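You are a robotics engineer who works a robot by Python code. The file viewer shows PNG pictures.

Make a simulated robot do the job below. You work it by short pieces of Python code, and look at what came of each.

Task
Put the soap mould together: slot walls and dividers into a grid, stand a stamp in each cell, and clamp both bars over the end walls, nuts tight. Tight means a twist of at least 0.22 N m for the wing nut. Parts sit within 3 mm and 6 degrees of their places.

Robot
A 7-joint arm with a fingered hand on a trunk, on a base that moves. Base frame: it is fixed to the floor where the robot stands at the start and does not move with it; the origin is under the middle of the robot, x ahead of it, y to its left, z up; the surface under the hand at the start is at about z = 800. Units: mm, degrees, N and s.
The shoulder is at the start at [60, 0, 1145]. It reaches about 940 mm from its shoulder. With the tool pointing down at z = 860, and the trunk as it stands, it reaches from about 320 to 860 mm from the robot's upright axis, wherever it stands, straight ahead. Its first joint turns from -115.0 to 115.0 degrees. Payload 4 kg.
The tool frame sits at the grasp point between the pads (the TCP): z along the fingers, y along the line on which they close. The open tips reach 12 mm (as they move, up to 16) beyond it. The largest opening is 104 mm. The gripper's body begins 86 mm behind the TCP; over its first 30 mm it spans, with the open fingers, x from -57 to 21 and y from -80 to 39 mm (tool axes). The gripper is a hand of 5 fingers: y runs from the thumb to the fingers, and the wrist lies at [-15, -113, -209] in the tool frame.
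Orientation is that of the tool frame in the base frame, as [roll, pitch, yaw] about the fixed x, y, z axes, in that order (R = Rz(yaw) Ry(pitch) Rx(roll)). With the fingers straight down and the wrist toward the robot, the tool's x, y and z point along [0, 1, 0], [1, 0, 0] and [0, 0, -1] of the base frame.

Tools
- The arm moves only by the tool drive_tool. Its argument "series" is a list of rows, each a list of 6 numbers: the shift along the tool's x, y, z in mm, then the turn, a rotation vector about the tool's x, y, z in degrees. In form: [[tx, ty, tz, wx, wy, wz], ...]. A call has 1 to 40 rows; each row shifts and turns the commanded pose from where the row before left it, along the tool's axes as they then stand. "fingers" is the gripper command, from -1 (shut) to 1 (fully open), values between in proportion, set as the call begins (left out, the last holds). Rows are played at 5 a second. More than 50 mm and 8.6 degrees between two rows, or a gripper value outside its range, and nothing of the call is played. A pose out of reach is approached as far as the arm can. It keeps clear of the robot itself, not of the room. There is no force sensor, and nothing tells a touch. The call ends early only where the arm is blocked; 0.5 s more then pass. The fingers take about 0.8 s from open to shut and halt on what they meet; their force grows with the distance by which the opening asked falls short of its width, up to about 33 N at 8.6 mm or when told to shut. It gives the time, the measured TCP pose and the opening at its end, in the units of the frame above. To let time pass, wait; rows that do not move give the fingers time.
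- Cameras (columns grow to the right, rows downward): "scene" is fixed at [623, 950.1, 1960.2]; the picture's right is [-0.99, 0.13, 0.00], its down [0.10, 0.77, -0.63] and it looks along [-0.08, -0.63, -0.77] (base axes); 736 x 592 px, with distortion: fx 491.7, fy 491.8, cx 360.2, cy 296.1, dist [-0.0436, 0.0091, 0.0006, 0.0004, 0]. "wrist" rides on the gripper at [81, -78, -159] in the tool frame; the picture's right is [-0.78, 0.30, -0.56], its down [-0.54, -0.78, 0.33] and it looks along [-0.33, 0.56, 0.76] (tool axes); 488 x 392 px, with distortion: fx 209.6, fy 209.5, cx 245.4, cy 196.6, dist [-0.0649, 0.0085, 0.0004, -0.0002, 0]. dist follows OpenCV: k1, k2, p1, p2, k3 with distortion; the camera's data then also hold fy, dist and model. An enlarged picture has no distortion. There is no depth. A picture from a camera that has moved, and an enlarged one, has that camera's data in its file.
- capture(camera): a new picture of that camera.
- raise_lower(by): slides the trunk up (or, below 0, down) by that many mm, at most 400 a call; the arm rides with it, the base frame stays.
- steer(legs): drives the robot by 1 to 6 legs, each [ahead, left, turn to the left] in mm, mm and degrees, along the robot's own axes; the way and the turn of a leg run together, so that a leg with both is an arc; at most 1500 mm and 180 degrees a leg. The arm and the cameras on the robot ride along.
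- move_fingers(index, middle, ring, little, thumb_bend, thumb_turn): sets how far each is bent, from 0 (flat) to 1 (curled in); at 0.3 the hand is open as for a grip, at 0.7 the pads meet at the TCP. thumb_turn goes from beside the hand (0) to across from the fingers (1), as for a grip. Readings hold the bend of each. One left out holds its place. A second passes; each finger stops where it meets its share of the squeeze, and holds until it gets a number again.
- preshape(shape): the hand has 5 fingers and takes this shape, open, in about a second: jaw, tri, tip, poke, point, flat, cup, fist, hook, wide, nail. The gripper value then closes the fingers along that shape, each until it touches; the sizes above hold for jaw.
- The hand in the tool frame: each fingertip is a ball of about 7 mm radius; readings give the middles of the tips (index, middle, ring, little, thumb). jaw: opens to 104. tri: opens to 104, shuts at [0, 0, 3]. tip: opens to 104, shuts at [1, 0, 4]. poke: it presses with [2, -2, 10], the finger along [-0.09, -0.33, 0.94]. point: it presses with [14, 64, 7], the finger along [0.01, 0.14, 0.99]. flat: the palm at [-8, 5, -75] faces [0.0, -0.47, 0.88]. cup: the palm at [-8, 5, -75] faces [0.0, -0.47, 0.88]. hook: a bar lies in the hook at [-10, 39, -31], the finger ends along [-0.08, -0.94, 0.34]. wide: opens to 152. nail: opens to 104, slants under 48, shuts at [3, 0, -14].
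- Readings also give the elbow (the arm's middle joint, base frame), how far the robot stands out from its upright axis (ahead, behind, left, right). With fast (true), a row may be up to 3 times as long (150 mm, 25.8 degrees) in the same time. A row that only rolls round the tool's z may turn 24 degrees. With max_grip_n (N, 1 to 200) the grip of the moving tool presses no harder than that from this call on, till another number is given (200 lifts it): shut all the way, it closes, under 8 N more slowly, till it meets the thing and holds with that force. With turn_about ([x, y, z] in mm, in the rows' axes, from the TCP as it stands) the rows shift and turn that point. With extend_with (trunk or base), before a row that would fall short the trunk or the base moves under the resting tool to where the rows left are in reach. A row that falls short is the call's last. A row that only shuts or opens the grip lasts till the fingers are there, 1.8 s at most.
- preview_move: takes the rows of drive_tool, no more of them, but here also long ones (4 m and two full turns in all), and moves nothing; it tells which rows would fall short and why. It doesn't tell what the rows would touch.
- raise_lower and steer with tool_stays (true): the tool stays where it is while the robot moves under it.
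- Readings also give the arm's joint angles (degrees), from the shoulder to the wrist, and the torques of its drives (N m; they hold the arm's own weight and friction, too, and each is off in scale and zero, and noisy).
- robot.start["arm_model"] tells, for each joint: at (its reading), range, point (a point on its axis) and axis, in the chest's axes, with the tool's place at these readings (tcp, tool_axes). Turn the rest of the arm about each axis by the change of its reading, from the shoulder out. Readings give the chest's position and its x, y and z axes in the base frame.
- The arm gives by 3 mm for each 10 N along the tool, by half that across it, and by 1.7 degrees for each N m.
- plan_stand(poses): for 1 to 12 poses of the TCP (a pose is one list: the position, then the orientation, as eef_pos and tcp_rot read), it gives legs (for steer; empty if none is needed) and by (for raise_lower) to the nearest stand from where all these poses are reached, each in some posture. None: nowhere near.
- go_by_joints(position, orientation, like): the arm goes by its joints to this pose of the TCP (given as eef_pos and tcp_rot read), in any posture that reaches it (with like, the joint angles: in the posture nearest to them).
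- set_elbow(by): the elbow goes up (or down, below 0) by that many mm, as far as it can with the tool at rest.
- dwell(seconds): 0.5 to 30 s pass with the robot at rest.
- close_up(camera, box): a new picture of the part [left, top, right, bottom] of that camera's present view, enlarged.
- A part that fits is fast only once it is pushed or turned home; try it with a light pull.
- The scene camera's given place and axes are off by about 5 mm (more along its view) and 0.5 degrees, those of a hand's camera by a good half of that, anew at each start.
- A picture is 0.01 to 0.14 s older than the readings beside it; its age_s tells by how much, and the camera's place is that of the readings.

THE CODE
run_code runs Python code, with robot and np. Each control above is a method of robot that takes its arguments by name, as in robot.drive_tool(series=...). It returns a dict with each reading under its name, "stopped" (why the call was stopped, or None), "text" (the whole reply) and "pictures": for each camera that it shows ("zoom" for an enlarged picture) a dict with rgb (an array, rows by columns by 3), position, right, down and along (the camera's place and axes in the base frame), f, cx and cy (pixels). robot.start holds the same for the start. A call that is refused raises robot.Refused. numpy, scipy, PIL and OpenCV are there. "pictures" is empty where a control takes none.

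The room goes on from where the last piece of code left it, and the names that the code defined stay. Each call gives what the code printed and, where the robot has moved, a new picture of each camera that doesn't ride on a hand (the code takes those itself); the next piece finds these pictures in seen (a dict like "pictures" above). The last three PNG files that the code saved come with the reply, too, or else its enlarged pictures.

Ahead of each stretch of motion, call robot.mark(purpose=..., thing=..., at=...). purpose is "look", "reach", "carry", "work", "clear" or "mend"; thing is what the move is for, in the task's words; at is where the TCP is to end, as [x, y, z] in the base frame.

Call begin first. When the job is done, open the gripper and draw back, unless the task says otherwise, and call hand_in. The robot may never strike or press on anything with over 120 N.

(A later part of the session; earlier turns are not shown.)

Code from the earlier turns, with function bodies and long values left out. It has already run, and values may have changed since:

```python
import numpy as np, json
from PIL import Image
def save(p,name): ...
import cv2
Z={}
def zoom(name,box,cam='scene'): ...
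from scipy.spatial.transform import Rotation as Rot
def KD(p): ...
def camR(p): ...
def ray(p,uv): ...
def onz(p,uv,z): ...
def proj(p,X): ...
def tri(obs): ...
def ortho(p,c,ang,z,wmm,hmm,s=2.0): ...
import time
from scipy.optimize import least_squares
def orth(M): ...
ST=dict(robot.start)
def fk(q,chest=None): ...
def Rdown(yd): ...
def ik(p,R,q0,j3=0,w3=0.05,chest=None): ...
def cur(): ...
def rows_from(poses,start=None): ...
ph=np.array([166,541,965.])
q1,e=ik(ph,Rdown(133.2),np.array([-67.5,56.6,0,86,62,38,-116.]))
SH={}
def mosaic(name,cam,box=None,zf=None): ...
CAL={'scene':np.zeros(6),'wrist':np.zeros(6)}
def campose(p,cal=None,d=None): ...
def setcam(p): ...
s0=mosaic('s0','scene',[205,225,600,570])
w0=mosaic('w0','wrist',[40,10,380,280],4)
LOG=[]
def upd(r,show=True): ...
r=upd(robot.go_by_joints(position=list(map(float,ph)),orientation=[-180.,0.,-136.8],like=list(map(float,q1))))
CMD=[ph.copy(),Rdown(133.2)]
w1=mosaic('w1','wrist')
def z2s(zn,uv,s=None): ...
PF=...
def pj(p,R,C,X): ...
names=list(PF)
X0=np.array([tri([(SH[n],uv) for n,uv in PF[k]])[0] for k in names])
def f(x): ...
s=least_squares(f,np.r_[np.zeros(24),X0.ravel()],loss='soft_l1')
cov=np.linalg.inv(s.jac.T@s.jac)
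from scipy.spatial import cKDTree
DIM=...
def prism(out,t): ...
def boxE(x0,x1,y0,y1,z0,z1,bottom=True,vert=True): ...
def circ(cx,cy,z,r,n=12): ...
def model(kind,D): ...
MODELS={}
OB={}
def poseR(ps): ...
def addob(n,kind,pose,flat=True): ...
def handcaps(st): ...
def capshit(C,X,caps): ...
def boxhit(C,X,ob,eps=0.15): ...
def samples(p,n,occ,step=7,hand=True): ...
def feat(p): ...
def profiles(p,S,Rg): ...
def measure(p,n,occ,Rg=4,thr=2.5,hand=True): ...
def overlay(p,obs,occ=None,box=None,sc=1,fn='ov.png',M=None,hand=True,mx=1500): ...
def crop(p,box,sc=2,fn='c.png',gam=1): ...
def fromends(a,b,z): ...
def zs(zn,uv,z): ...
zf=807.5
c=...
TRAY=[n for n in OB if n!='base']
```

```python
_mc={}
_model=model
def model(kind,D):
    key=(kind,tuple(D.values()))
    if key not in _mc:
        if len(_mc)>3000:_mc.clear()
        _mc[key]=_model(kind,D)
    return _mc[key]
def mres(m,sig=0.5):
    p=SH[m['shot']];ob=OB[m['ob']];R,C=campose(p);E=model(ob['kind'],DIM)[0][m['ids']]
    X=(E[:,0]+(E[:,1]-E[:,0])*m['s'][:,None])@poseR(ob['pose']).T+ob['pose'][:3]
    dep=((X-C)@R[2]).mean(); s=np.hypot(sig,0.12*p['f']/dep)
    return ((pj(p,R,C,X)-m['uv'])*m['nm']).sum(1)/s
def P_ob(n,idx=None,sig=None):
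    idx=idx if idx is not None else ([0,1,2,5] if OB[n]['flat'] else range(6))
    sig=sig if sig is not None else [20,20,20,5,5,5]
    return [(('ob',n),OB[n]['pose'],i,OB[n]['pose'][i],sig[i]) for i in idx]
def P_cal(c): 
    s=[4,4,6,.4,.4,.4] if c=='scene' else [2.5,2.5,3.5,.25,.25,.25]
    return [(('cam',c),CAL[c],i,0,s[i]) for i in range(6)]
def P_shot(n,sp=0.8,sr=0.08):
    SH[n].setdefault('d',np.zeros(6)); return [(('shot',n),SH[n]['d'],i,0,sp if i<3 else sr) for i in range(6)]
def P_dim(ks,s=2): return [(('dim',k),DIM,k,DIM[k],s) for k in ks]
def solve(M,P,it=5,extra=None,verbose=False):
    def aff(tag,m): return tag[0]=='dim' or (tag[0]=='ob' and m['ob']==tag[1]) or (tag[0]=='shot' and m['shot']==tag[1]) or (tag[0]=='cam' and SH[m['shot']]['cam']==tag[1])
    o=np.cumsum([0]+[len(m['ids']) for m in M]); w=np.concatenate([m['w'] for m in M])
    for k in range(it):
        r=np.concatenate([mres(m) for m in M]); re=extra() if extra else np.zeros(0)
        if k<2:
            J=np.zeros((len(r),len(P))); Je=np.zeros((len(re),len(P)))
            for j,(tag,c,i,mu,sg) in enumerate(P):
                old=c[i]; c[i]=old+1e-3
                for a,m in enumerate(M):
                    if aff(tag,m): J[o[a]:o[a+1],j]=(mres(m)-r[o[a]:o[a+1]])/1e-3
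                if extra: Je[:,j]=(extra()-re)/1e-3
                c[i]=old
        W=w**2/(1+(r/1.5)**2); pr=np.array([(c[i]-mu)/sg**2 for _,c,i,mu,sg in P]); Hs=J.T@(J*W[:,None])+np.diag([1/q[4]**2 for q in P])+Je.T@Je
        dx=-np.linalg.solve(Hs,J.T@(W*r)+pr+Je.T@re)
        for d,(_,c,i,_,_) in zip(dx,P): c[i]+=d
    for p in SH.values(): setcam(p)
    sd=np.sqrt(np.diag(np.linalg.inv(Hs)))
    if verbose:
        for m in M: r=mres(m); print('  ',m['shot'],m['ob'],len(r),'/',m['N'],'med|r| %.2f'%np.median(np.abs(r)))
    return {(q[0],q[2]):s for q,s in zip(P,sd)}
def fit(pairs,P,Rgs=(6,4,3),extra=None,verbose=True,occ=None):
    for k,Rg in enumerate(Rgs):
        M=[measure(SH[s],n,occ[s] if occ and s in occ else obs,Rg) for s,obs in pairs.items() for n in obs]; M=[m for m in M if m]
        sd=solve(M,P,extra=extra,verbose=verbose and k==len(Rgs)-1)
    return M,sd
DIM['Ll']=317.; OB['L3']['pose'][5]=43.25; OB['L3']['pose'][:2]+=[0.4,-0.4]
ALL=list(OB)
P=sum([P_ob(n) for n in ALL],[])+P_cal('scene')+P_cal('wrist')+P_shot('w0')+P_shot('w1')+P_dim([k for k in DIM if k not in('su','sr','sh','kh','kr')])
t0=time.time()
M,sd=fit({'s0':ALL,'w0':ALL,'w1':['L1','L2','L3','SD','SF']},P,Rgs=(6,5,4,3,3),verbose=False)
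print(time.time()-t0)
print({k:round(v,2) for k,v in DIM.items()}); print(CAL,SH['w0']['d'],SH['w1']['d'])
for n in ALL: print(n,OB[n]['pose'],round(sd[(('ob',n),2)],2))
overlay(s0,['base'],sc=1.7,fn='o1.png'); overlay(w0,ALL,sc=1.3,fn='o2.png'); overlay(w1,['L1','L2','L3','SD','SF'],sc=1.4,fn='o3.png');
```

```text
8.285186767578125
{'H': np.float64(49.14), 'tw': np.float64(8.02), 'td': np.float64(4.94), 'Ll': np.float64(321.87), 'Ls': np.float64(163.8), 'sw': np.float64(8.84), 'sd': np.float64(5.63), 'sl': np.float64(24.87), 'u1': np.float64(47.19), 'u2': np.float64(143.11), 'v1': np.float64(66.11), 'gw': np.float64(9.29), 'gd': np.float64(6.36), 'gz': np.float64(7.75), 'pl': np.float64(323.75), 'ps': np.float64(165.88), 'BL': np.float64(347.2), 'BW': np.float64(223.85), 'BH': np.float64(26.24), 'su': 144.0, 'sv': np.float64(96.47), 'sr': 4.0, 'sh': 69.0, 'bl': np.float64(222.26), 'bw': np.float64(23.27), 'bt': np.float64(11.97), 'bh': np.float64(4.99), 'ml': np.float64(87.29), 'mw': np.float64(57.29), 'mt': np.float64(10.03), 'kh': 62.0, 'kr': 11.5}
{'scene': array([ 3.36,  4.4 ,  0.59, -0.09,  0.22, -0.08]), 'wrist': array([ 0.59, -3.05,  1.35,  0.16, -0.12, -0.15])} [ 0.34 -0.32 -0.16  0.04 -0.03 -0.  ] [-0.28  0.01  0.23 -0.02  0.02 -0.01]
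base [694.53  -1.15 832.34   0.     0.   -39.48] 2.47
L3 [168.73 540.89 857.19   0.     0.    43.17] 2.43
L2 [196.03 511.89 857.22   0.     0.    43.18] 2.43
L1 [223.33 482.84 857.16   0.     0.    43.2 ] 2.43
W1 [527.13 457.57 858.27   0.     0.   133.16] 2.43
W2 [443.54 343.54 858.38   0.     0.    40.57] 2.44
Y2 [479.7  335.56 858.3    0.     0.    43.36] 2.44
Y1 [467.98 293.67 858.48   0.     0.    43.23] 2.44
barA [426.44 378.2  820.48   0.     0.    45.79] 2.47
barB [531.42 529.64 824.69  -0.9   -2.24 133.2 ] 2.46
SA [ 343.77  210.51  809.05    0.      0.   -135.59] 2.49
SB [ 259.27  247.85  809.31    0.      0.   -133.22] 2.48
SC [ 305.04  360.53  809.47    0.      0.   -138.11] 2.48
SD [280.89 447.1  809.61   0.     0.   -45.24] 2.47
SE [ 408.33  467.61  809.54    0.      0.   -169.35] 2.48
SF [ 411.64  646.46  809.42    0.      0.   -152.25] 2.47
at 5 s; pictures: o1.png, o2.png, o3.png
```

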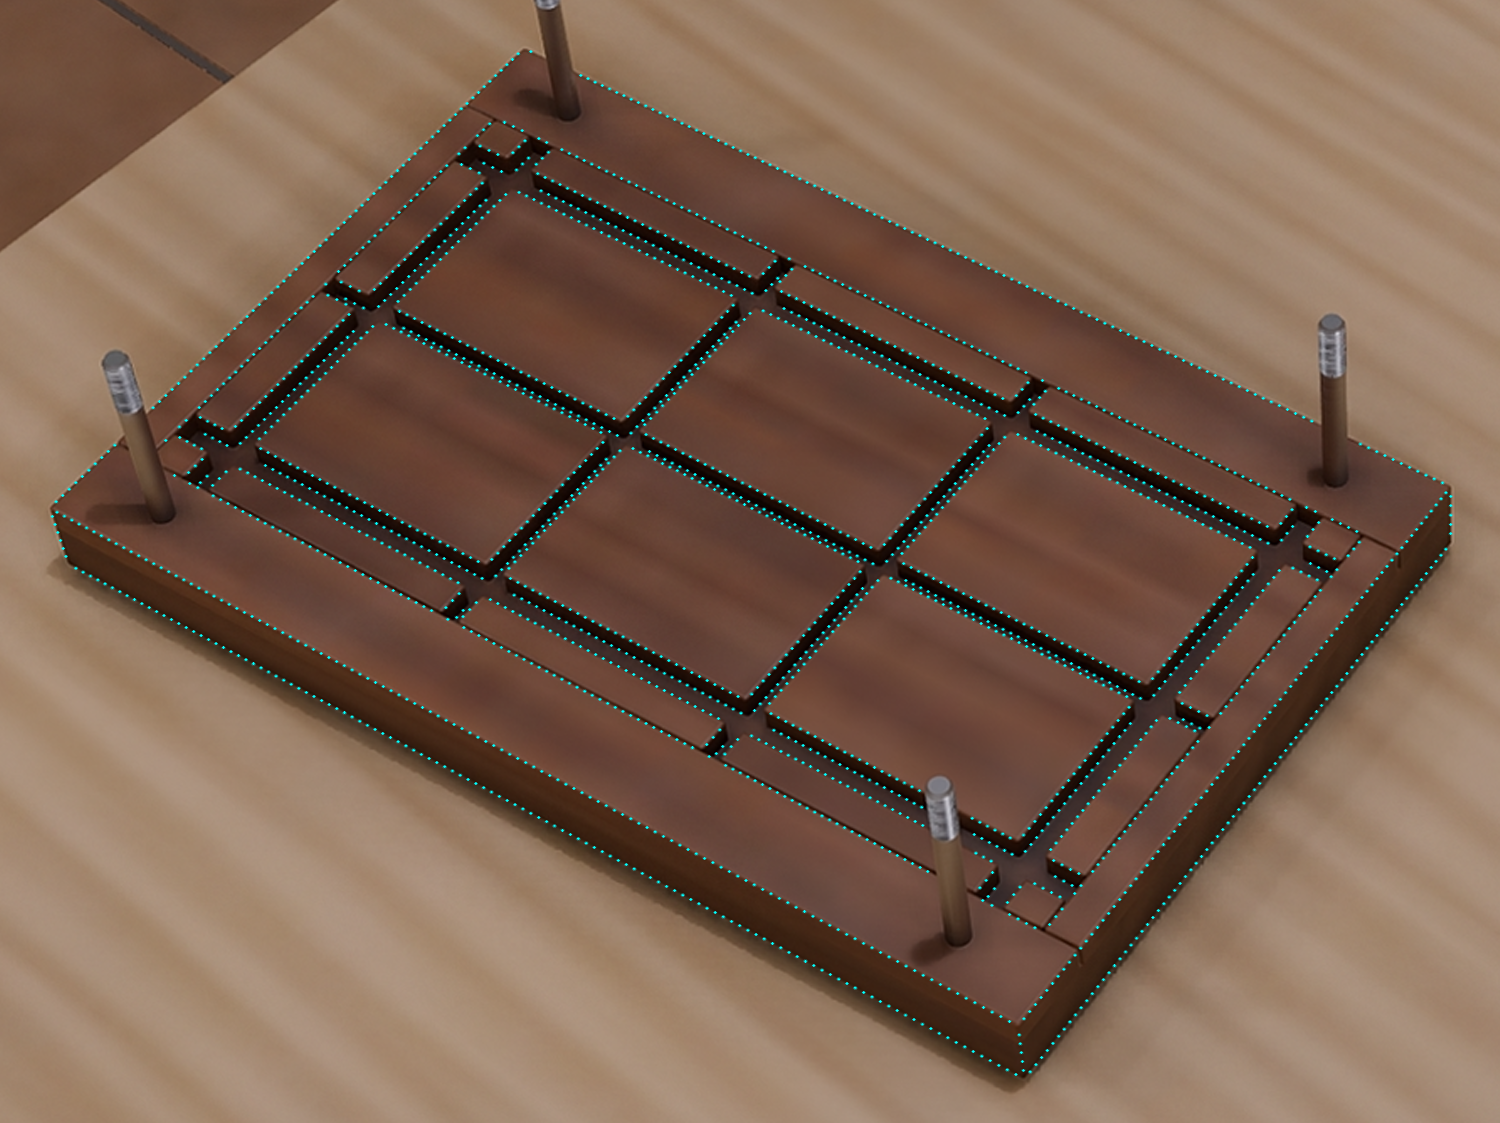

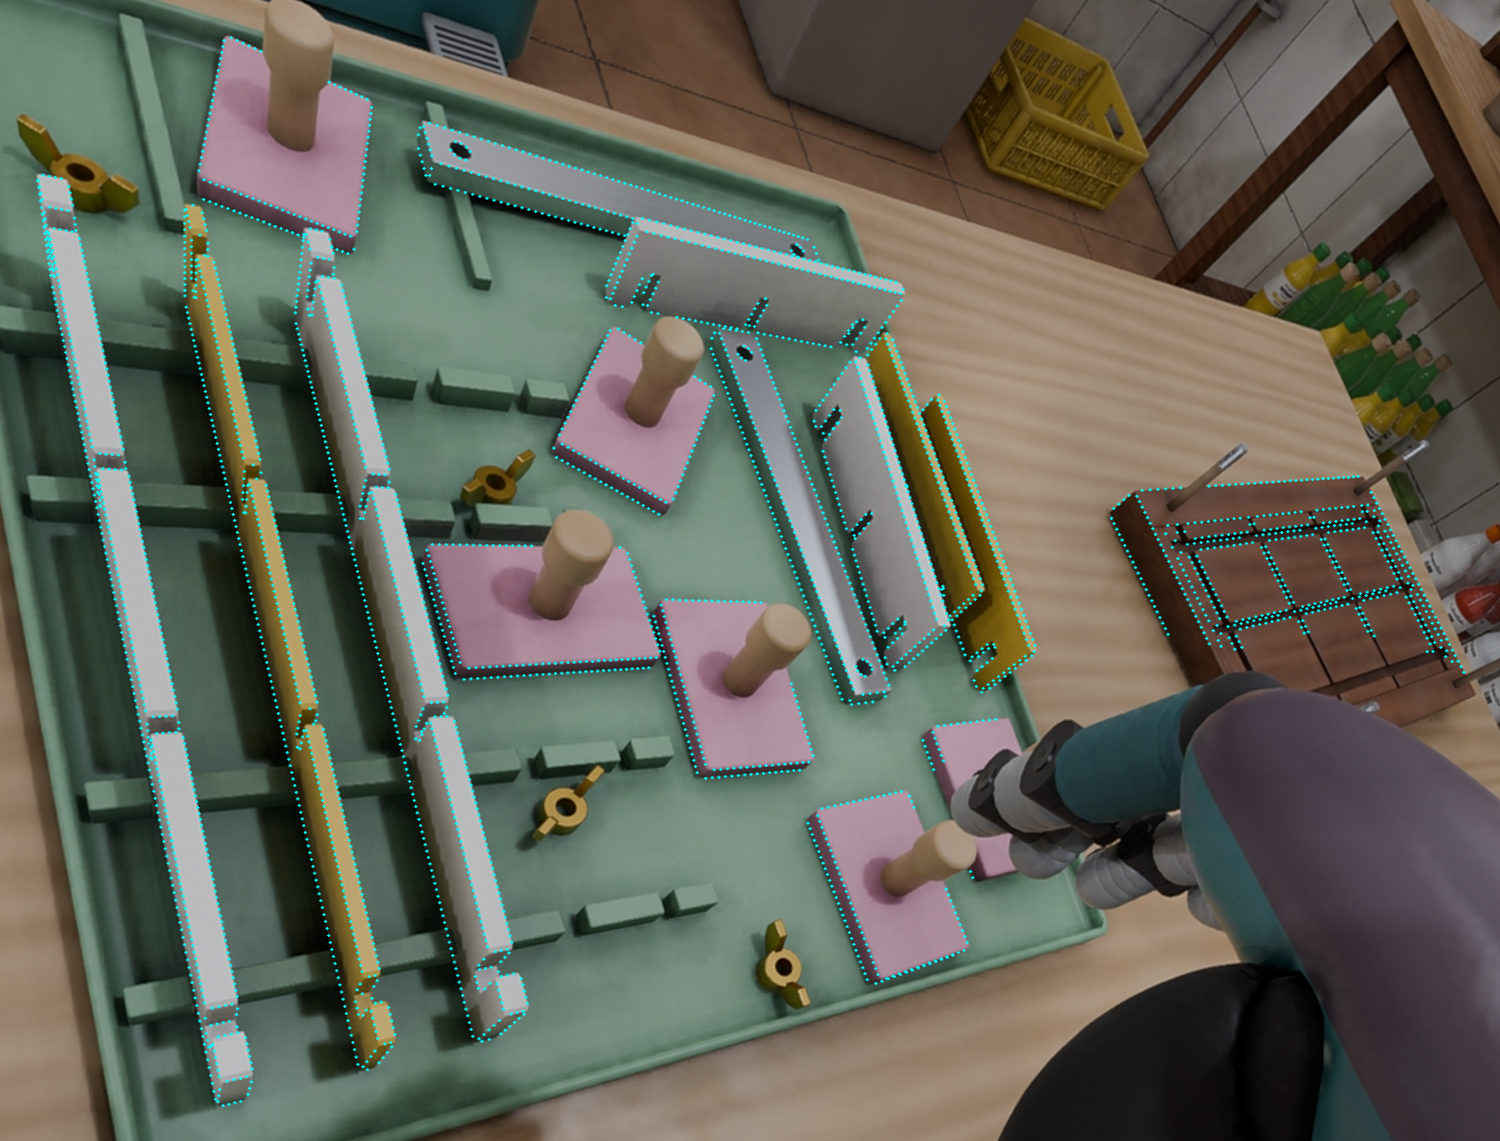

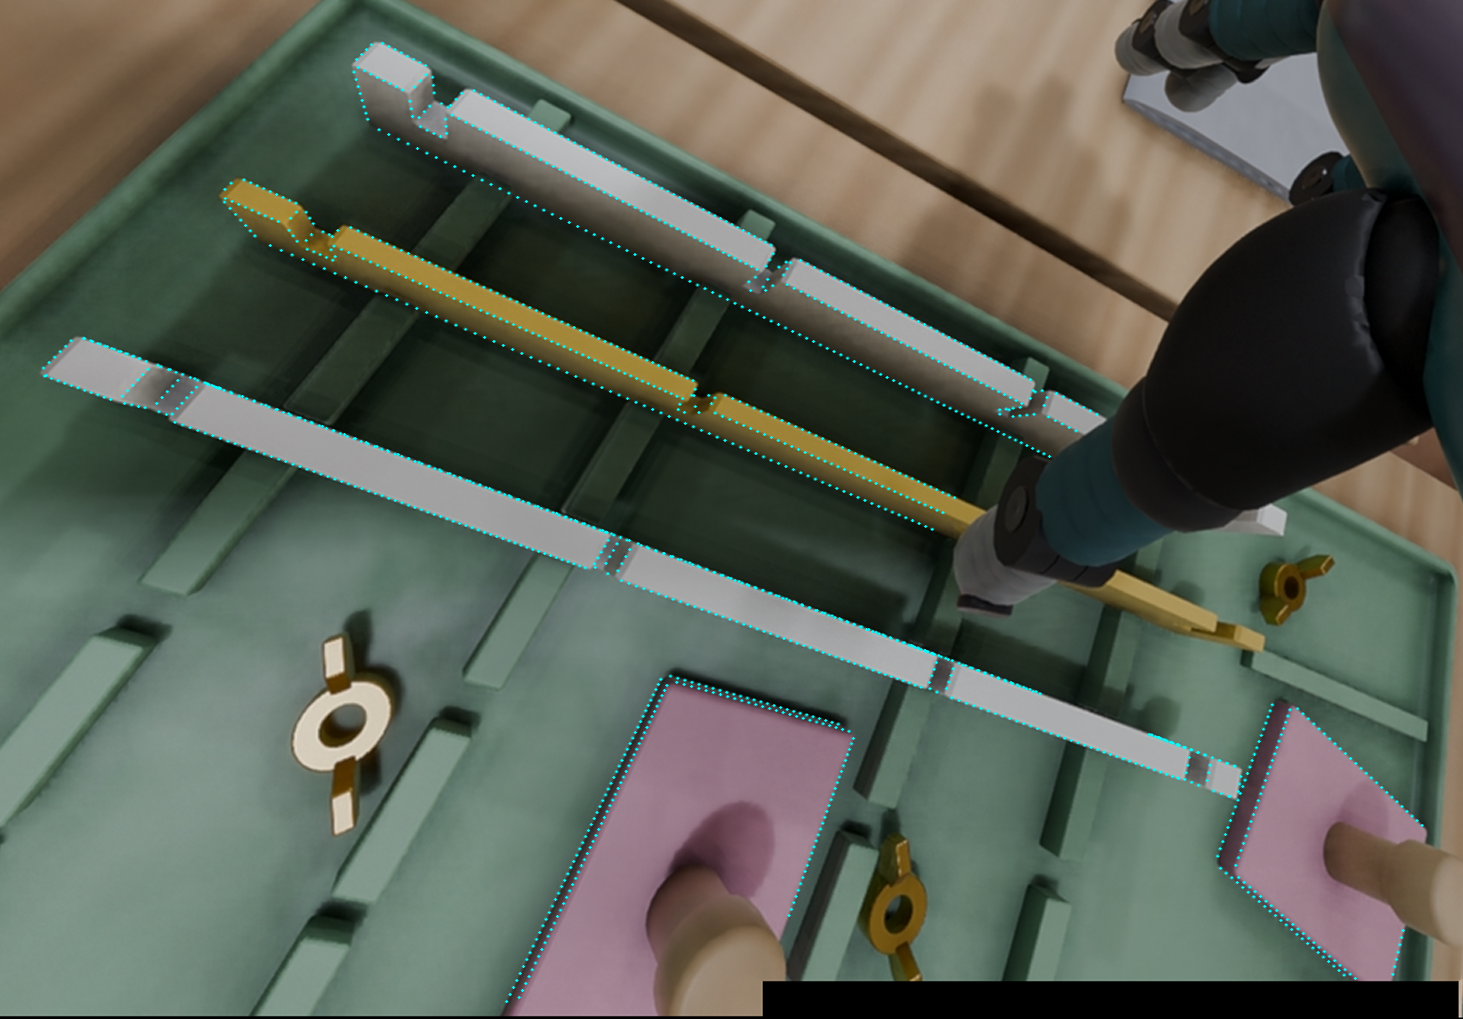

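```python
def tcpof(st): return np.array(st['eef_pos'],float),Rot.from_euler('xyz',st['tcp_rot'],degrees=True).as_matrix()
def tipsov(p,idx=(0,1,4),half=70,sc=4,tool=None):
    pos,R=tool if tool is not None else tcpof(p['st']); Rc,C=campose(p); ims=[]
    for i in idx:
        X=pos+R@np.array(p['st']['fingertips'][i]); u=pj(p,Rc,C,X)[0]; box=[int(u[0])-half,int(u[1])-half,int(u[0])+half,int(u[1])+half]
        im=crop(p,box,sc,None,0.7); d=(X-C)/np.linalg.norm(X-C); a=np.cross(d,[0,1,.3]);a/=np.linalg.norm(a); b=np.cross(d,a)
        th=np.linspace(0,2*np.pi,48); uv=pj(p,Rc,C,X+7*(np.outer(np.cos(th),a)+np.outer(np.sin(th),b)))
        for q in (uv-box[:2])*sc: cv2.circle(im,(int(q[0]),int(q[1])),1,(255,0,0),-1)
        ims.append(im)
    return np.hstack(ims)
s1=mosaic('s1','scene',[490,370,600,460])
Image.fromarray(np.vstack([tipsov(w1,half=60),tipsov(s1,half=40,sc=6)])).save('o1.png')
a=overlay(w1,['L1','L2','L3'],box=[40,600,400,920],sc=2,fn=None); b=crop(w1,[40,600,400,920],2,None,0.7); Image.fromarray(np.hstack([a,b])).save('o2.png')
```

```text
at 5 s; pictures: o1.png, o2.png
```

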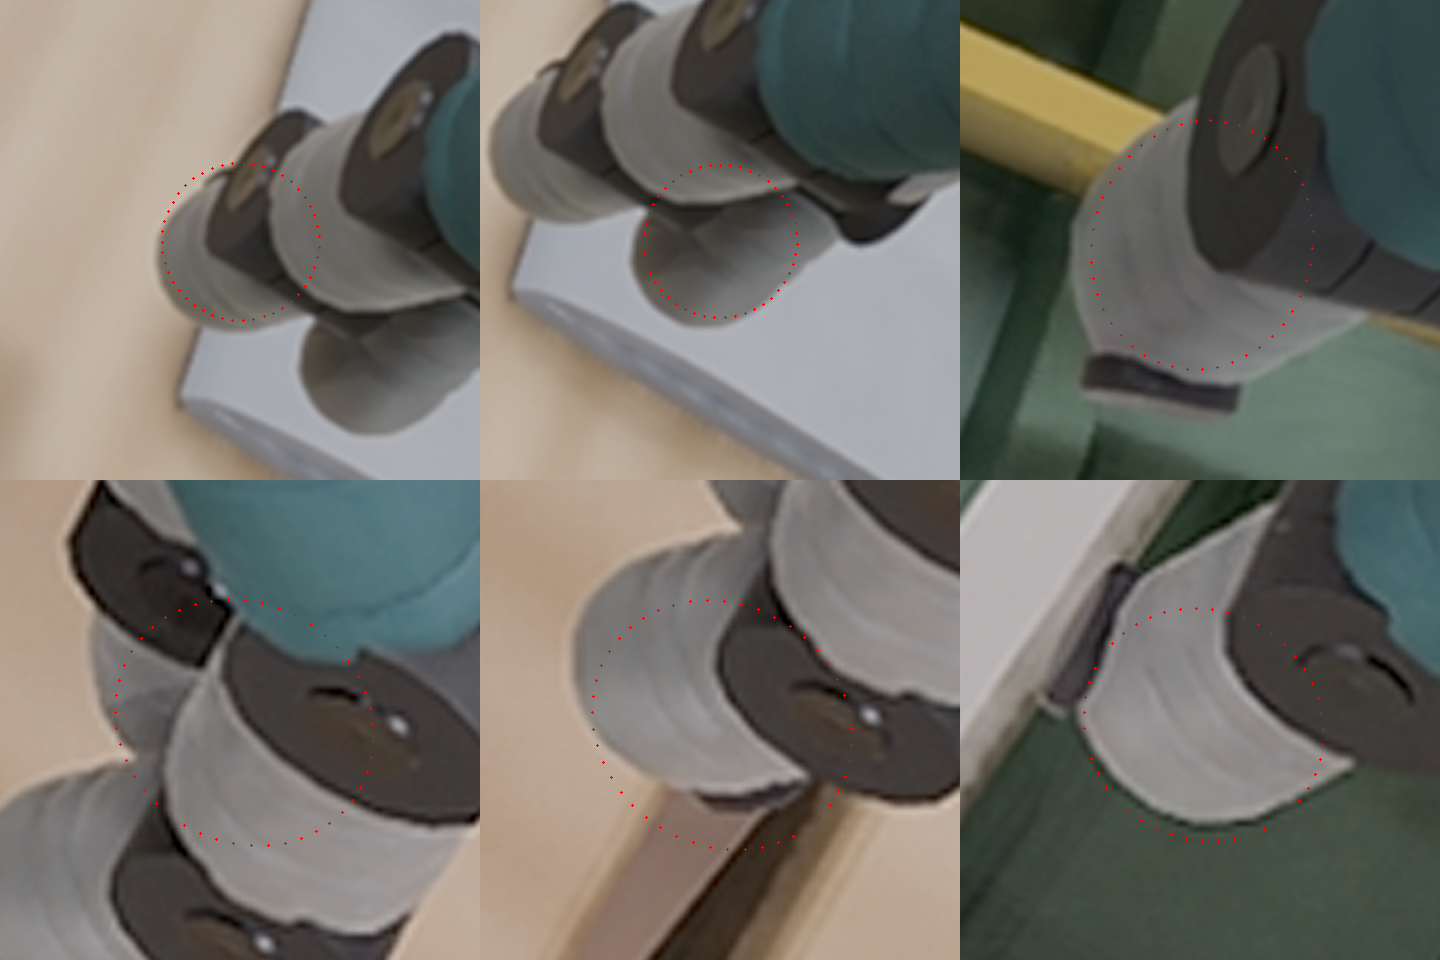

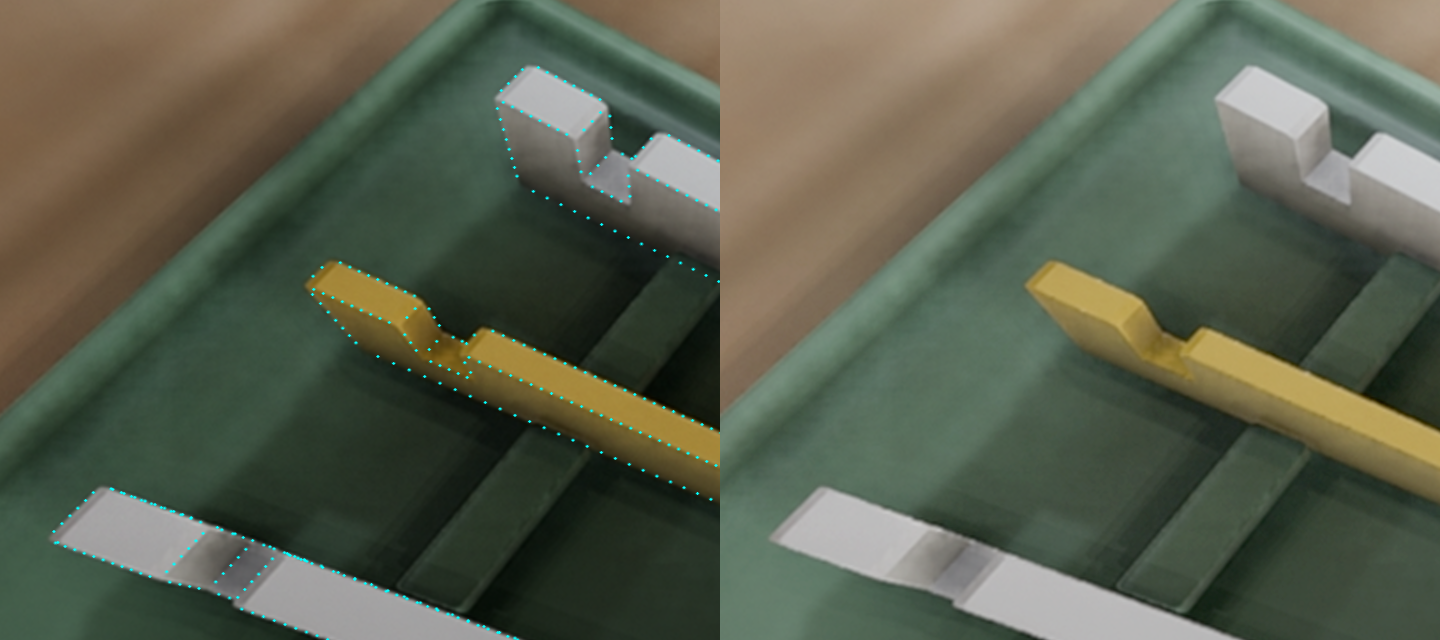

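```python
from scipy.spatial.transform import Slerp
def ydof(R): return np.degrees(np.arctan2(R[1,1],R[0,1]))
def plan(wps,v=45.,wv=8.,blend=30.,acc=0.34,start=None,vend=None):
    """wps: [(p,R),...]; v mm/row, wv deg/row; rounded corners, eased ends"""
    p0,R0=start if start is not None else CMD
    Ps=[np.array(p0,float)]+[np.array(w[0],float) for w in wps]; Rs=[R0]+[w[1] for w in wps]
    seg=[max(np.linalg.norm(Ps[i+1]-Ps[i])/v,np.degrees(Rot.from_matrix(Rs[i].T@Rs[i+1]).magnitude())/wv,1e-4) for i in range(len(wps))]
    T=np.r_[0,np.cumsum(seg)]; sl=Slerp(T,Rot.from_matrix(np.array(Rs))); Pa=np.array(Ps)
    lin=lambda t:np.array([np.interp(t,T,Pa[:,k]) for k in range(3)])
    def pos(t):
        for i in range(1,len(T)-1):
            b=min(blend/v,seg[i-1]*.5,seg[i]*.5)
            if abs(t-T[i])<b:
                s=(t-T[i]+b)/(2*b); return (1-s)**2*lin(T[i]-b)+2*s*(1-s)*Pa[i]+s*s*lin(T[i]+b)
        return lin(t)
    L=T[-1]; n=1
    while True:
        k=np.arange(n); sp=np.minimum(1,np.minimum((k+1)*acc,(n-k)*(acc if vend is None else vend)))
        if sp.sum()>=L-1e-9: break
        n+=1
    ts=np.minimum(np.cumsum(sp)/sp.sum()*L,L)
    return [(pos(t),sl([t]).as_matrix()[0]) for t in ts]
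def fv(mm): return float(np.clip(mm/52.-1,-1,1))
def play(poses,op=None,show=True,**kw):
    global CMD
    if op is not None: kw['fingers']=fv(op)
    for i in range(0,len(poses),40):
        ch=poses[i:i+40]; r=robot.drive_tool(series=rows_from(ch),**kw); CMD=[ch[-1][0].copy(),ch[-1][1].copy()]; upd(r,show and (i+40>=len(poses) or bool(r.get('stopped'))))
        if r.get('stopped'): print('STOPPED',r['text']); break
    if show:
        p,R=cur(); print(' cmd',CMD[0],'meas-cmd',p-CMD[0],'rot err',np.degrees(Rot.from_matrix(R@CMD[1].T).as_rotvec()))
    return r
def go(wps,op=None,v=45.,wv=8.,blend=30.,vend=None,**kw): return play(plan(wps,v,wv,blend,vend=vend),op,**kw)
def grip(op,**kw): return play([(CMD[0],CMD[1])],op,**kw)
def prev(poses):
    for i in range(0,len(poses),40): print(robot.preview_move(series=rows_from(poses[:i+40][::(1 if len(poses)<=40 else 2)]))['text'].split('\n')[0])
R_=Rdown(133.17)
r=go([([168.7,540.9,875],R_)],op=20,v=30)
print(r['text'])
w2=mosaic('w2','wrist',[0,120,330,392]); s2=mosaic('s2','scene',[450,360,590,510])
save(w2,'o1.png'); save(s2,'o2.png')
```

```text
t 6.7 pos [169.6, 540.3, 874.8] rot [179.9, 0.0, -136.9] yd 133.1 open 20.4 stopped None 
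 q [-63.3, 53.4, 5.6, 86.9, 54.3, 37.0, -110.9] tau [0.14, -16.15, 0.82, -5.73, 0.37, 0.28, -0.02] 
 tips [[8.1, 15.8, 3.9], [-9.0, 15.2, 3.8], [-24.4, -6.2, -54.9], [-36.0, -7.3, -62.1], [0.2, -16.2, 3.5]] bend [0.63, 0.64, 0.95, 0.96, 0.62, 1.0]
 cmd [168.7 540.9 875. ] meas-cmd [ 0.9 -0.6 -0.2] rot err [ 0.07  0.07 -0.07]
t: 6.7
eef_pos: [169.6, 540.3, 874.8]
tcp_rot: [179.9, 0.0, -136.9]
opening: 20.4
shape: tri
bend: [0.63, 0.64, 0.95, 0.96, 0.62, 1.0]
fingertips: [[8.1, 15.8, 3.9], [-9.0, 15.2, 3.8], [-24.4, -6.2, -54.9], [-36.0, -7.3, -62.1], [0.2, -16.2, 3.5]]
joint angles: [-63.3, 53.4, 5.6, 86.9, 54.3, 37.0, -110.9]
joint torques: [0.14, -16.15, 0.82, -5.73, 0.37, 0.28, -0.02]
elbow: [186.8, 250.5, 1353.5]
joints allow a turn about the tool's z of: [30.0, -120.0]
trunk travel left (down, up): [-725.0, 265.0]
robot x, y, heading: [-0.0, -1.4, 0.2]
stands out: [316.0, 276.0, 600.0, 276.0]
chest position: [1.0, 2.4, 1143.9]
chest axes: [[1.0, 0.0, -0.0007], [0.0, 1.0, -0.0025], [0.0007, 0.0025, 1.0]]
at 7 s; pictures: scene, o1.png, o2.png
```

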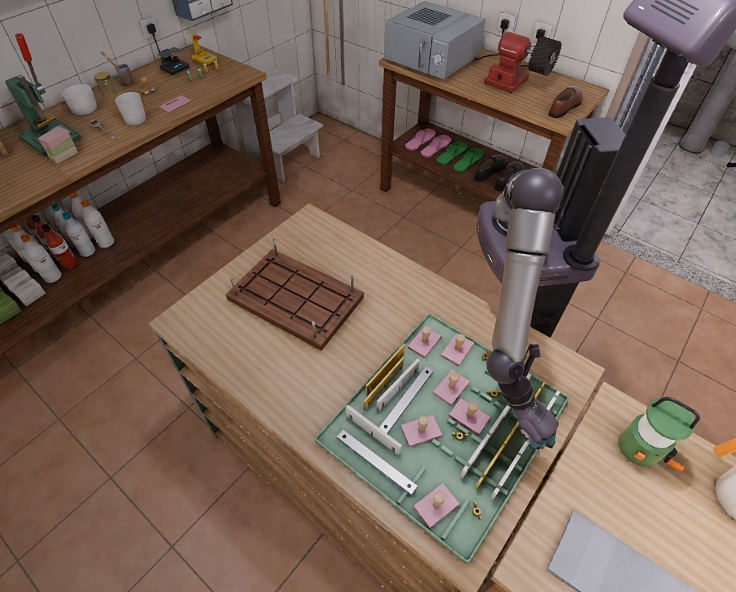

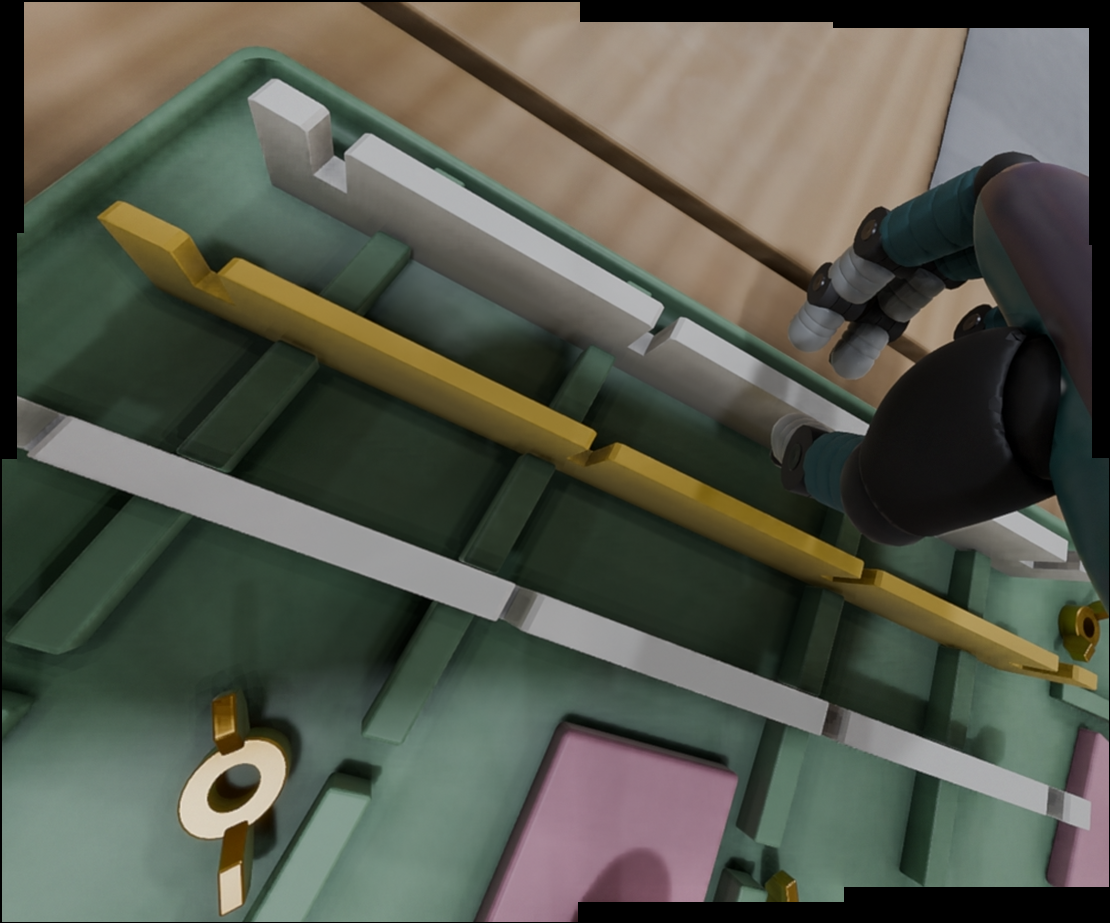

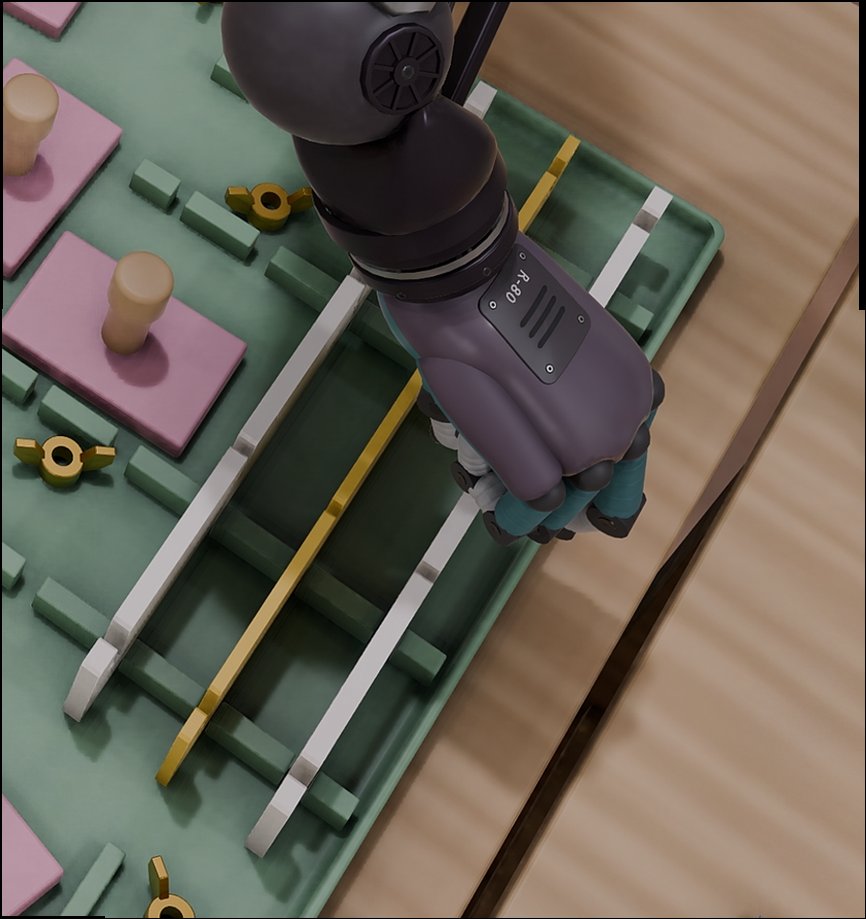

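```python
def onplane(p,uv,n,x0):
    d=ray(p,uv); o=np.array(p['position']); t=((np.array(x0)-o)@n)/(d@n); return o+d*t[:,None]
P=sum([P_ob(n) for n in ALL],[])+P_cal('scene')+P_cal('wrist')+P_shot('w0')+P_shot('w1')+P_shot('w2')+P_dim([k for k in DIM if k not in('su','sr','sh','kh','kr')])
PAIRS={'s0':ALL,'w0':ALL,'w1':['L1','L2','L3','SD','SF'],'w2':['L1','L2','L3','SD']}
M,sd=fit(PAIRS,P,Rgs=(7,5,4,3),verbose=False)
print({k:round(float(v),2) for k,v in DIM.items()}); print(CAL,SH['w0']['d'],SH['w1']['d'],SH['w2']['d'])
for n in ['base','L3','L2','L1']: print(n,OB[n]['pose'])
pos,R=tcpof(w2['st']); print('cam in tool',R.T@(w2['pos0']-pos),R.T@(w2['position']-pos))
for nm,uv,x in [('idx DIP',(818,287),16),('idx PIP',(868,236),17),('th IP',(795,458),9),('idx tip',(809,332),8.1),('mid tip',(850,358),-9),('th tip',(797,437),0.2)]:
    print(nm,R.T@(onplane(w2,[uv],R[:,0],pos+R[:,0]*x)[0]-pos))
Image.fromarray(tipsov(w2,half=60)).save('o1.png')
overlay(w2,['L1','L2','L3','SD'],sc=1.3,fn='o2.png');
```

```text
{'H': 49.17, 'tw': 8.05, 'td': 4.97, 'Ll': 322.18, 'Ls': 163.98, 'sw': 8.93, 'sd': 5.67, 'sl': 24.91, 'u1': 47.24, 'u2': 143.27, 'v1': 66.19, 'gw': 9.31, 'gd': 6.37, 'gz': 7.77, 'pl': 324.11, 'ps': 166.07, 'BL': 347.64, 'BW': 223.99, 'BH': 26.53, 'su': 144.0, 'sv': 96.58, 'sr': 4.0, 'sh': 69.0, 'bl': 222.52, 'bw': 23.29, 'bt': 12.03, 'bh': 5.0, 'ml': 87.37, 'mw': 57.35, 'mt': 10.09, 'kh': 62.0, 'kr': 11.5}
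{'scene': array([ 3.05,  4.06, -0.39, -0.09,  0.2 , -0.1 ]), 'wrist': array([ 0.62, -2.89,  0.61,  0.15, -0.12, -0.16])} [ 0.12 -0.16  0.14  0.07 -0.03 -0.01] [-0.43 -0.38  1.03 -0.03  0.01 -0.04] [ 0.38  0.25 -1.14 -0.02  0.01  0.03]
base [694.55  -1.85 831.82   0.     0.   -39.5 ]
L3 [168.34 541.06 856.89   0.     0.    43.15]
L2 [195.66 512.   856.87   0.     0.    43.17]
L1 [222.98 482.89 856.72   0.     0.    43.17]
cam in tool [  81.96  -77.65 -158.94] [  82.77  -75.6  -160.78]
idx DIP [16.   25.17 -7.24]
idx PIP [ 17.    34.28 -30.36]
th IP [  9.   -28.33 -16.32]
idx tip [ 8.1  16.73  4.82]
mid tip [-9.   16.48  4.57]
th tip [  0.2  -15.84   4.1 ]
at 7 s; pictures: o1.png, o2.png
```

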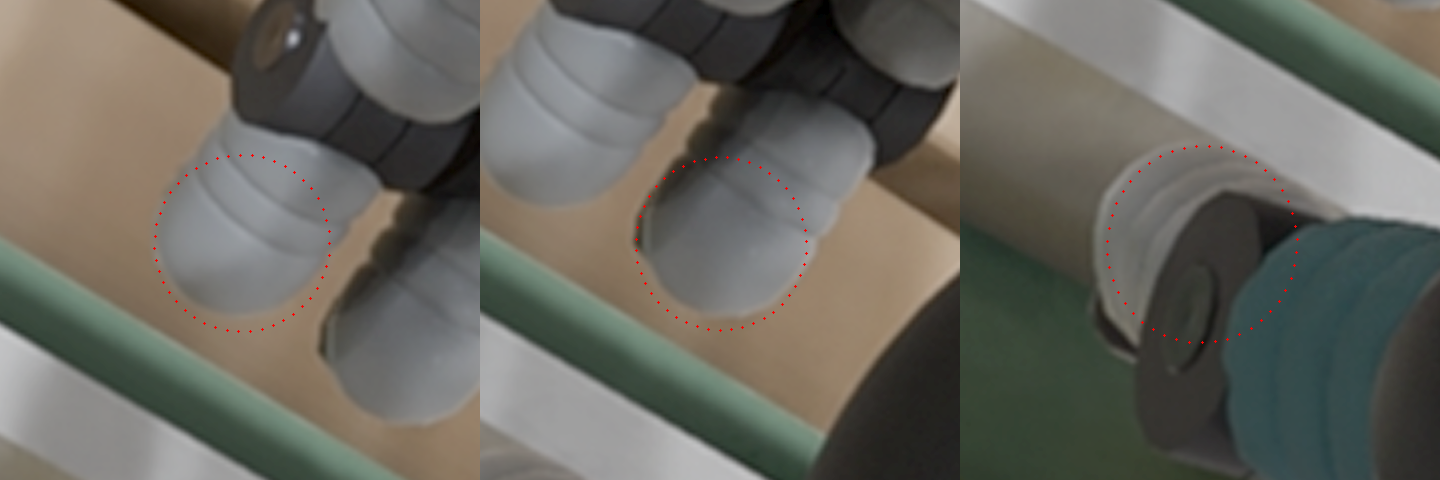

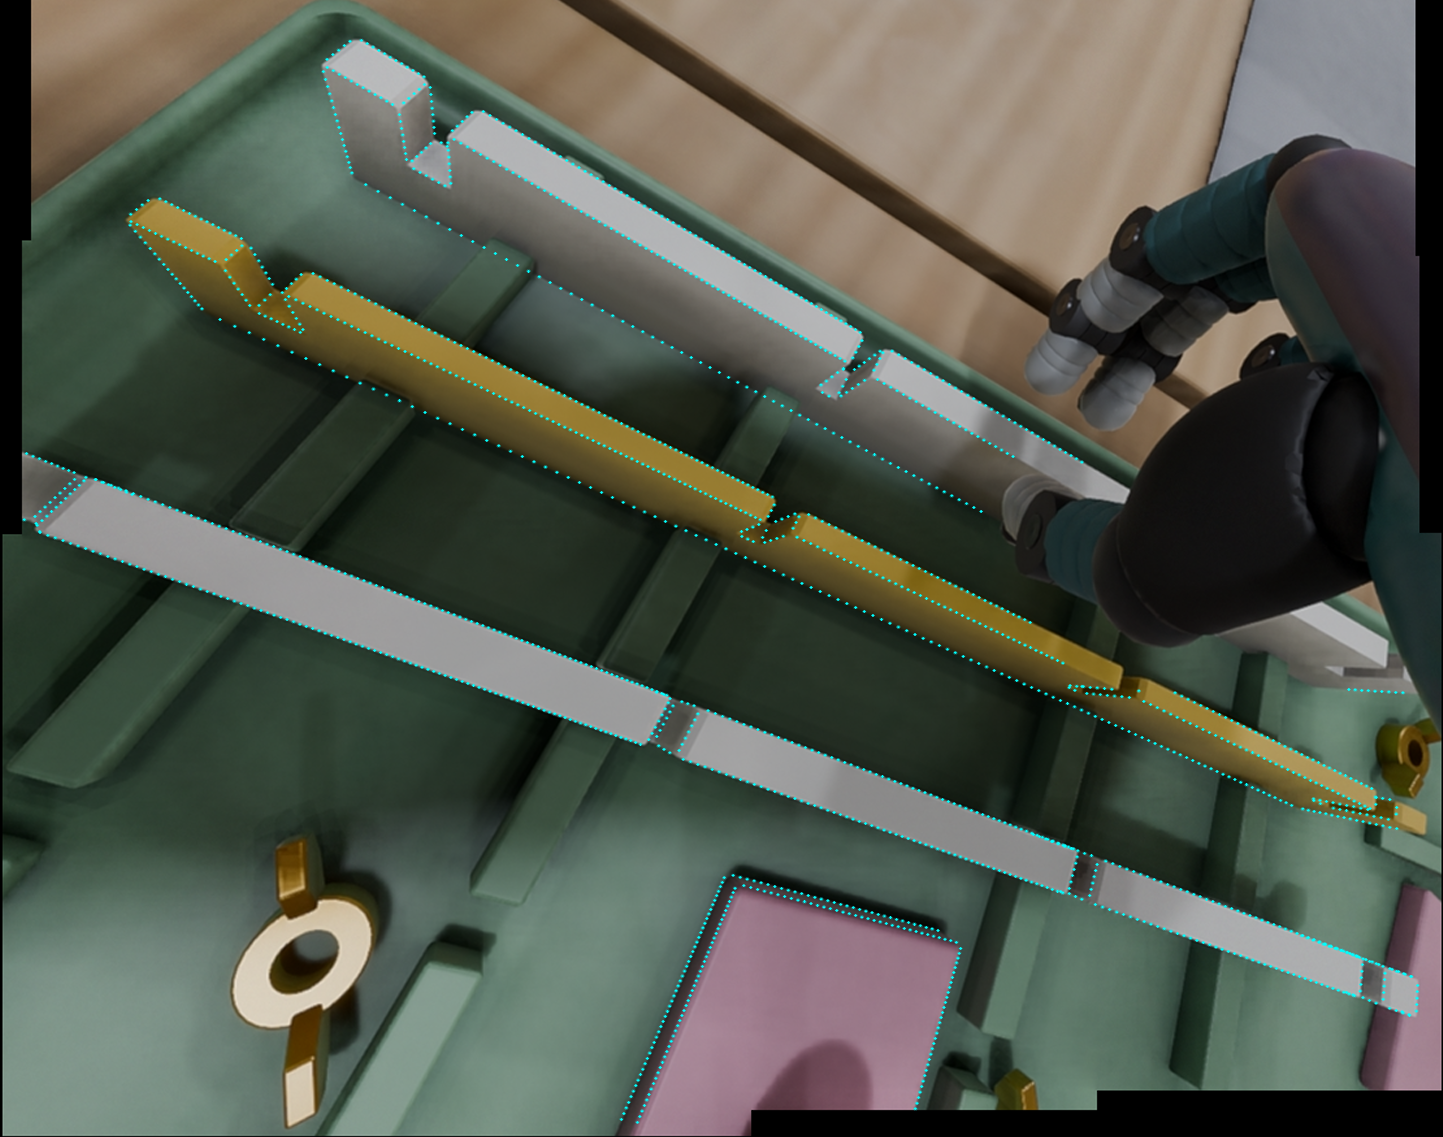

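```python
r=go([([168.5,541.0,848.5],R_)],v=16)
r=grip(0)
w3=mosaic('w3','wrist',[0,120,330,330])
P=P_shot('w3',1.5,0.15)
M,sd=fit({'w3':['L1','L2','SD']},P,Rgs=(8,5,4,3),verbose=True,occ={'w3':['L1','L2','L3','SD']})
print(w3['d'])
for p in (w1,w2,w3): print(p['position'],p['pos0'],p['st']['eef_pos'])
overlay(w3,['L1','L2','L3','SD'],sc=1.3,fn='o2.png');
```

```text
t 8.1 pos [167.4, 541.4, 848.9] rot [179.9, 0.0, -136.9] yd 133.1 open 20.4 stopped None 
 q [-62.3, 56.9, 7.2, 85.9, 55.0, 34.9, -113.3] tau [0.21, -16.4, 0.98, -5.09, 0.37, 0.32, 0.0] 
 tips [[9.2, 16.8, 3.9], [-7.6, 17.5, 4.2], [-24.8, -6.4, -56.0], [-36.0, -7.3, -62.1], [0.2, -17.6, 3.1]] bend [0.62, 0.62, 0.95, 0.96, 0.62, 1.0]
 cmd [168.5 541.  848.5] meas-cmd [-1.1  0.4  0.4] rot err [ 0.07  0.07 -0.07]
t 9.8 pos [167.1, 541.2, 847.7] rot [179.9, 0.0, -136.9] yd 133.1 open 3.2 stopped None 
 q [-62.2, 56.9, 7.3, 86.0, 55.1, 34.8, -113.6] tau [0.87, -17.22, 0.19, -5.88, 0.2, 0.25, -0.01] 
 tips [[8.8, 6.6, 4.5], [-9.7, 6.8, 3.5], [-24.8, -7.1, -62.5], [-36.5, -8.0, -67.3], [-0.3, -9.0, 2.3]] bend [0.7, 0.7, 1.0, 1.0, 0.67, 1.0]
 cmd [168.5 541.  848.5] meas-cmd [-1.4  0.2 -0.8] rot err [ 0.07  0.07 -0.07]
   w3 L1 115 / 301 med|r| 0.56
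   w3 L2 475 / 484 med|r| 0.52
[-0.08  0.1  -1.45 -0.   -0.03 -0.03]
[ 158.83  429.04 1125.24] [ 162.   427.2 1125.3] [166.3, 542.2, 965.5]
[ 161.01  428.34 1035.44] [ 163.   427.4 1033.6] [169.6, 540.3, 874.8]
[ 159.74  428.63 1008.77] [ 162.   428.2 1006.9] [167.1, 541.2, 847.7]
at 10 s; pictures: scene, o2.png
```

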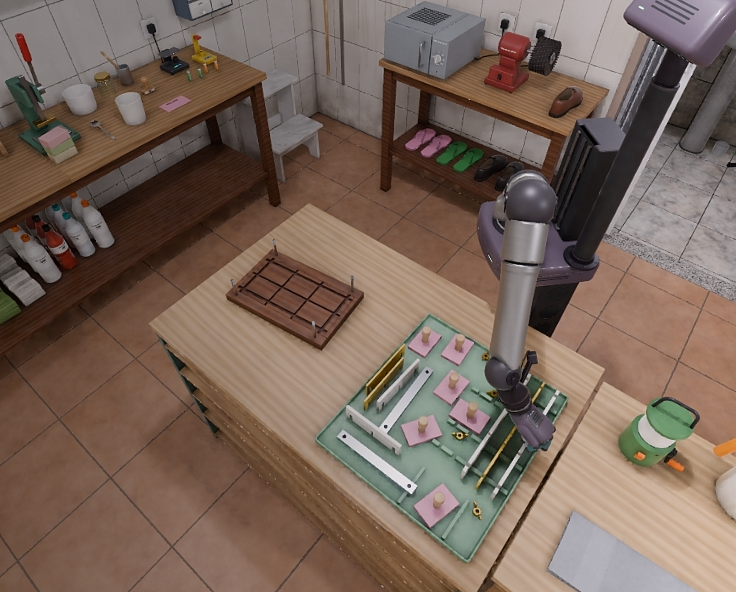

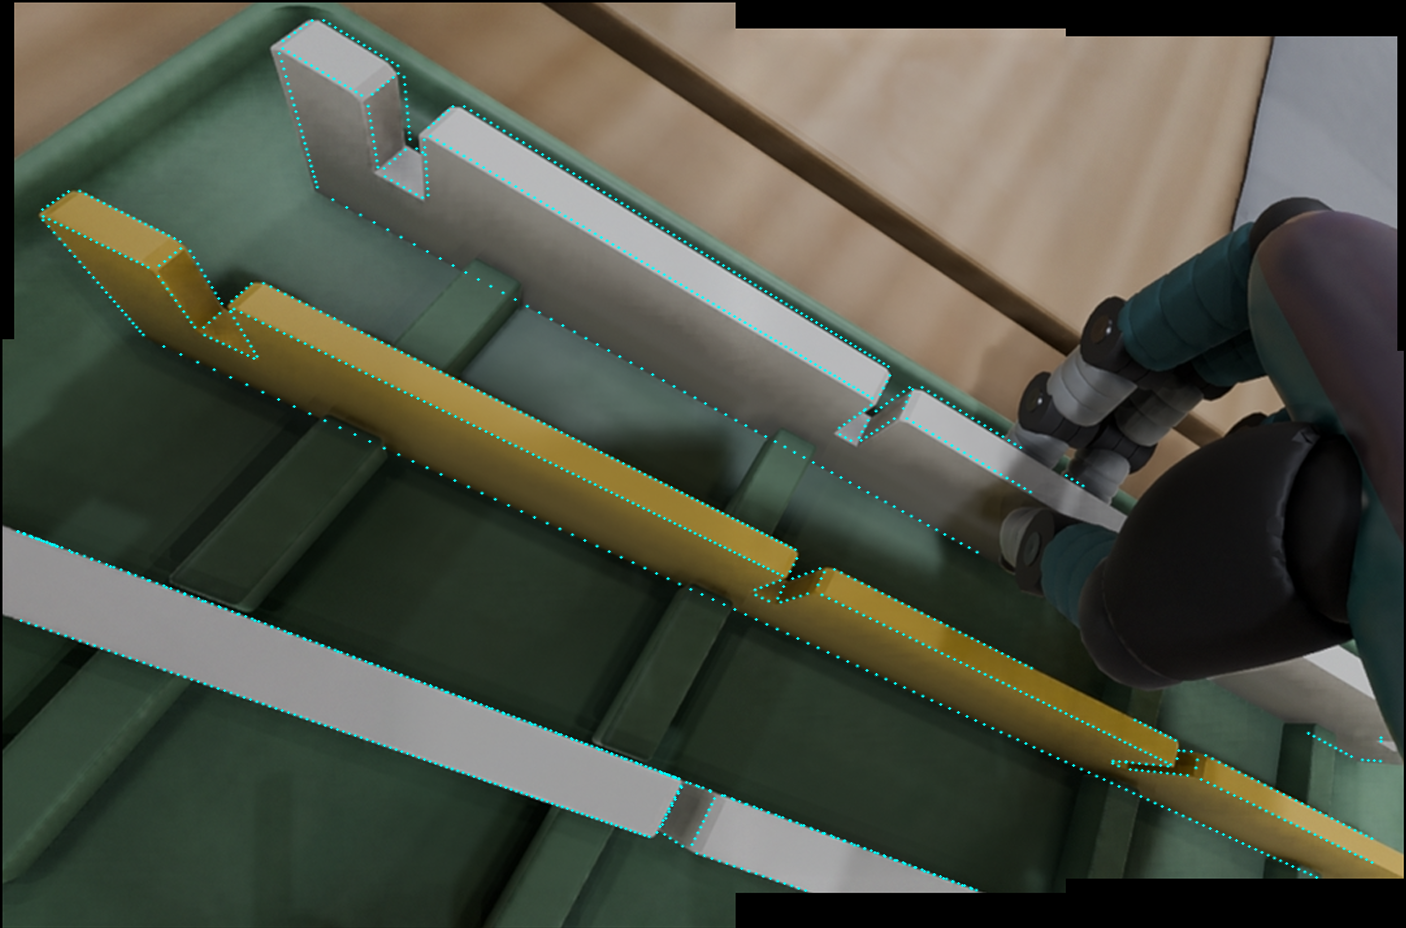

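```python
def B2W(u,v,z=0): 
    b=OB['base']['pose']; return b[:3]+poseR(b)@np.array([u,v,z],float)
def W2B(X):
    b=OB['base']['pose']; return (np.array(X)-b[:3])@poseR(b)
bang=lambda:OB['base']['pose'][5]
tgt=B2W(0,-DIM['v1']); Rm=Rdown(bang()+90)
robot.mark(purpose='carry',thing='first long wall',at=[float(tgt[0]),float(tgt[1]),865.])
p0=CMD[0]
wps=[([p0[0],p0[1],900],R_),([p0[0]+40,p0[1]-25,965],Rdown(127)),([470,300,970],Rdown(92)),([tgt[0]-12,tgt[1]+25,965],Rdown(bang()+92)),([tgt[0],tgt[1],925],Rm),([tgt[0],tgt[1],885],Rm)]
ps=plan(wps,v=45,blend=60,acc=0.25); print(len(ps)); prev(ps)
r=play(ps)
w4=mosaic('w4','wrist',[0,60,400,392]); s4=mosaic('s4','scene',[220,225,375,352])
save(w4,'o1.png'); save(s4,'o2.png')
```

```text
24
every row is in reach
t 16.0 pos [651.2, -51.4, 885.1] rot [180.0, 0.3, 140.3] yd 50.3 open 2.6 stopped None 
 q [2.9, 59.0, -20.9, 76.3, 71.9, 53.2, -112.0] tau [-0.46, -18.63, -1.18, -6.29, 0.56, 0.34, -0.01] 
 tips [[8.7, 6.6, 4.1], [-9.7, 6.8, 3.5], [-24.6, -4.1, -64.8], [-36.9, -4.6, -71.2], [-1.0, -9.9, 2.1]] bend [0.7, 0.7, 1.0, 1.0, 0.66, 1.0]
 cmd [652.45 -52.93 885.  ] meas-cmd [-1.25  1.53  0.1 ] rot err [-0.19 -0.23 -0.2 ]
at 16 s; pictures: scene, o1.png, o2.png
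```

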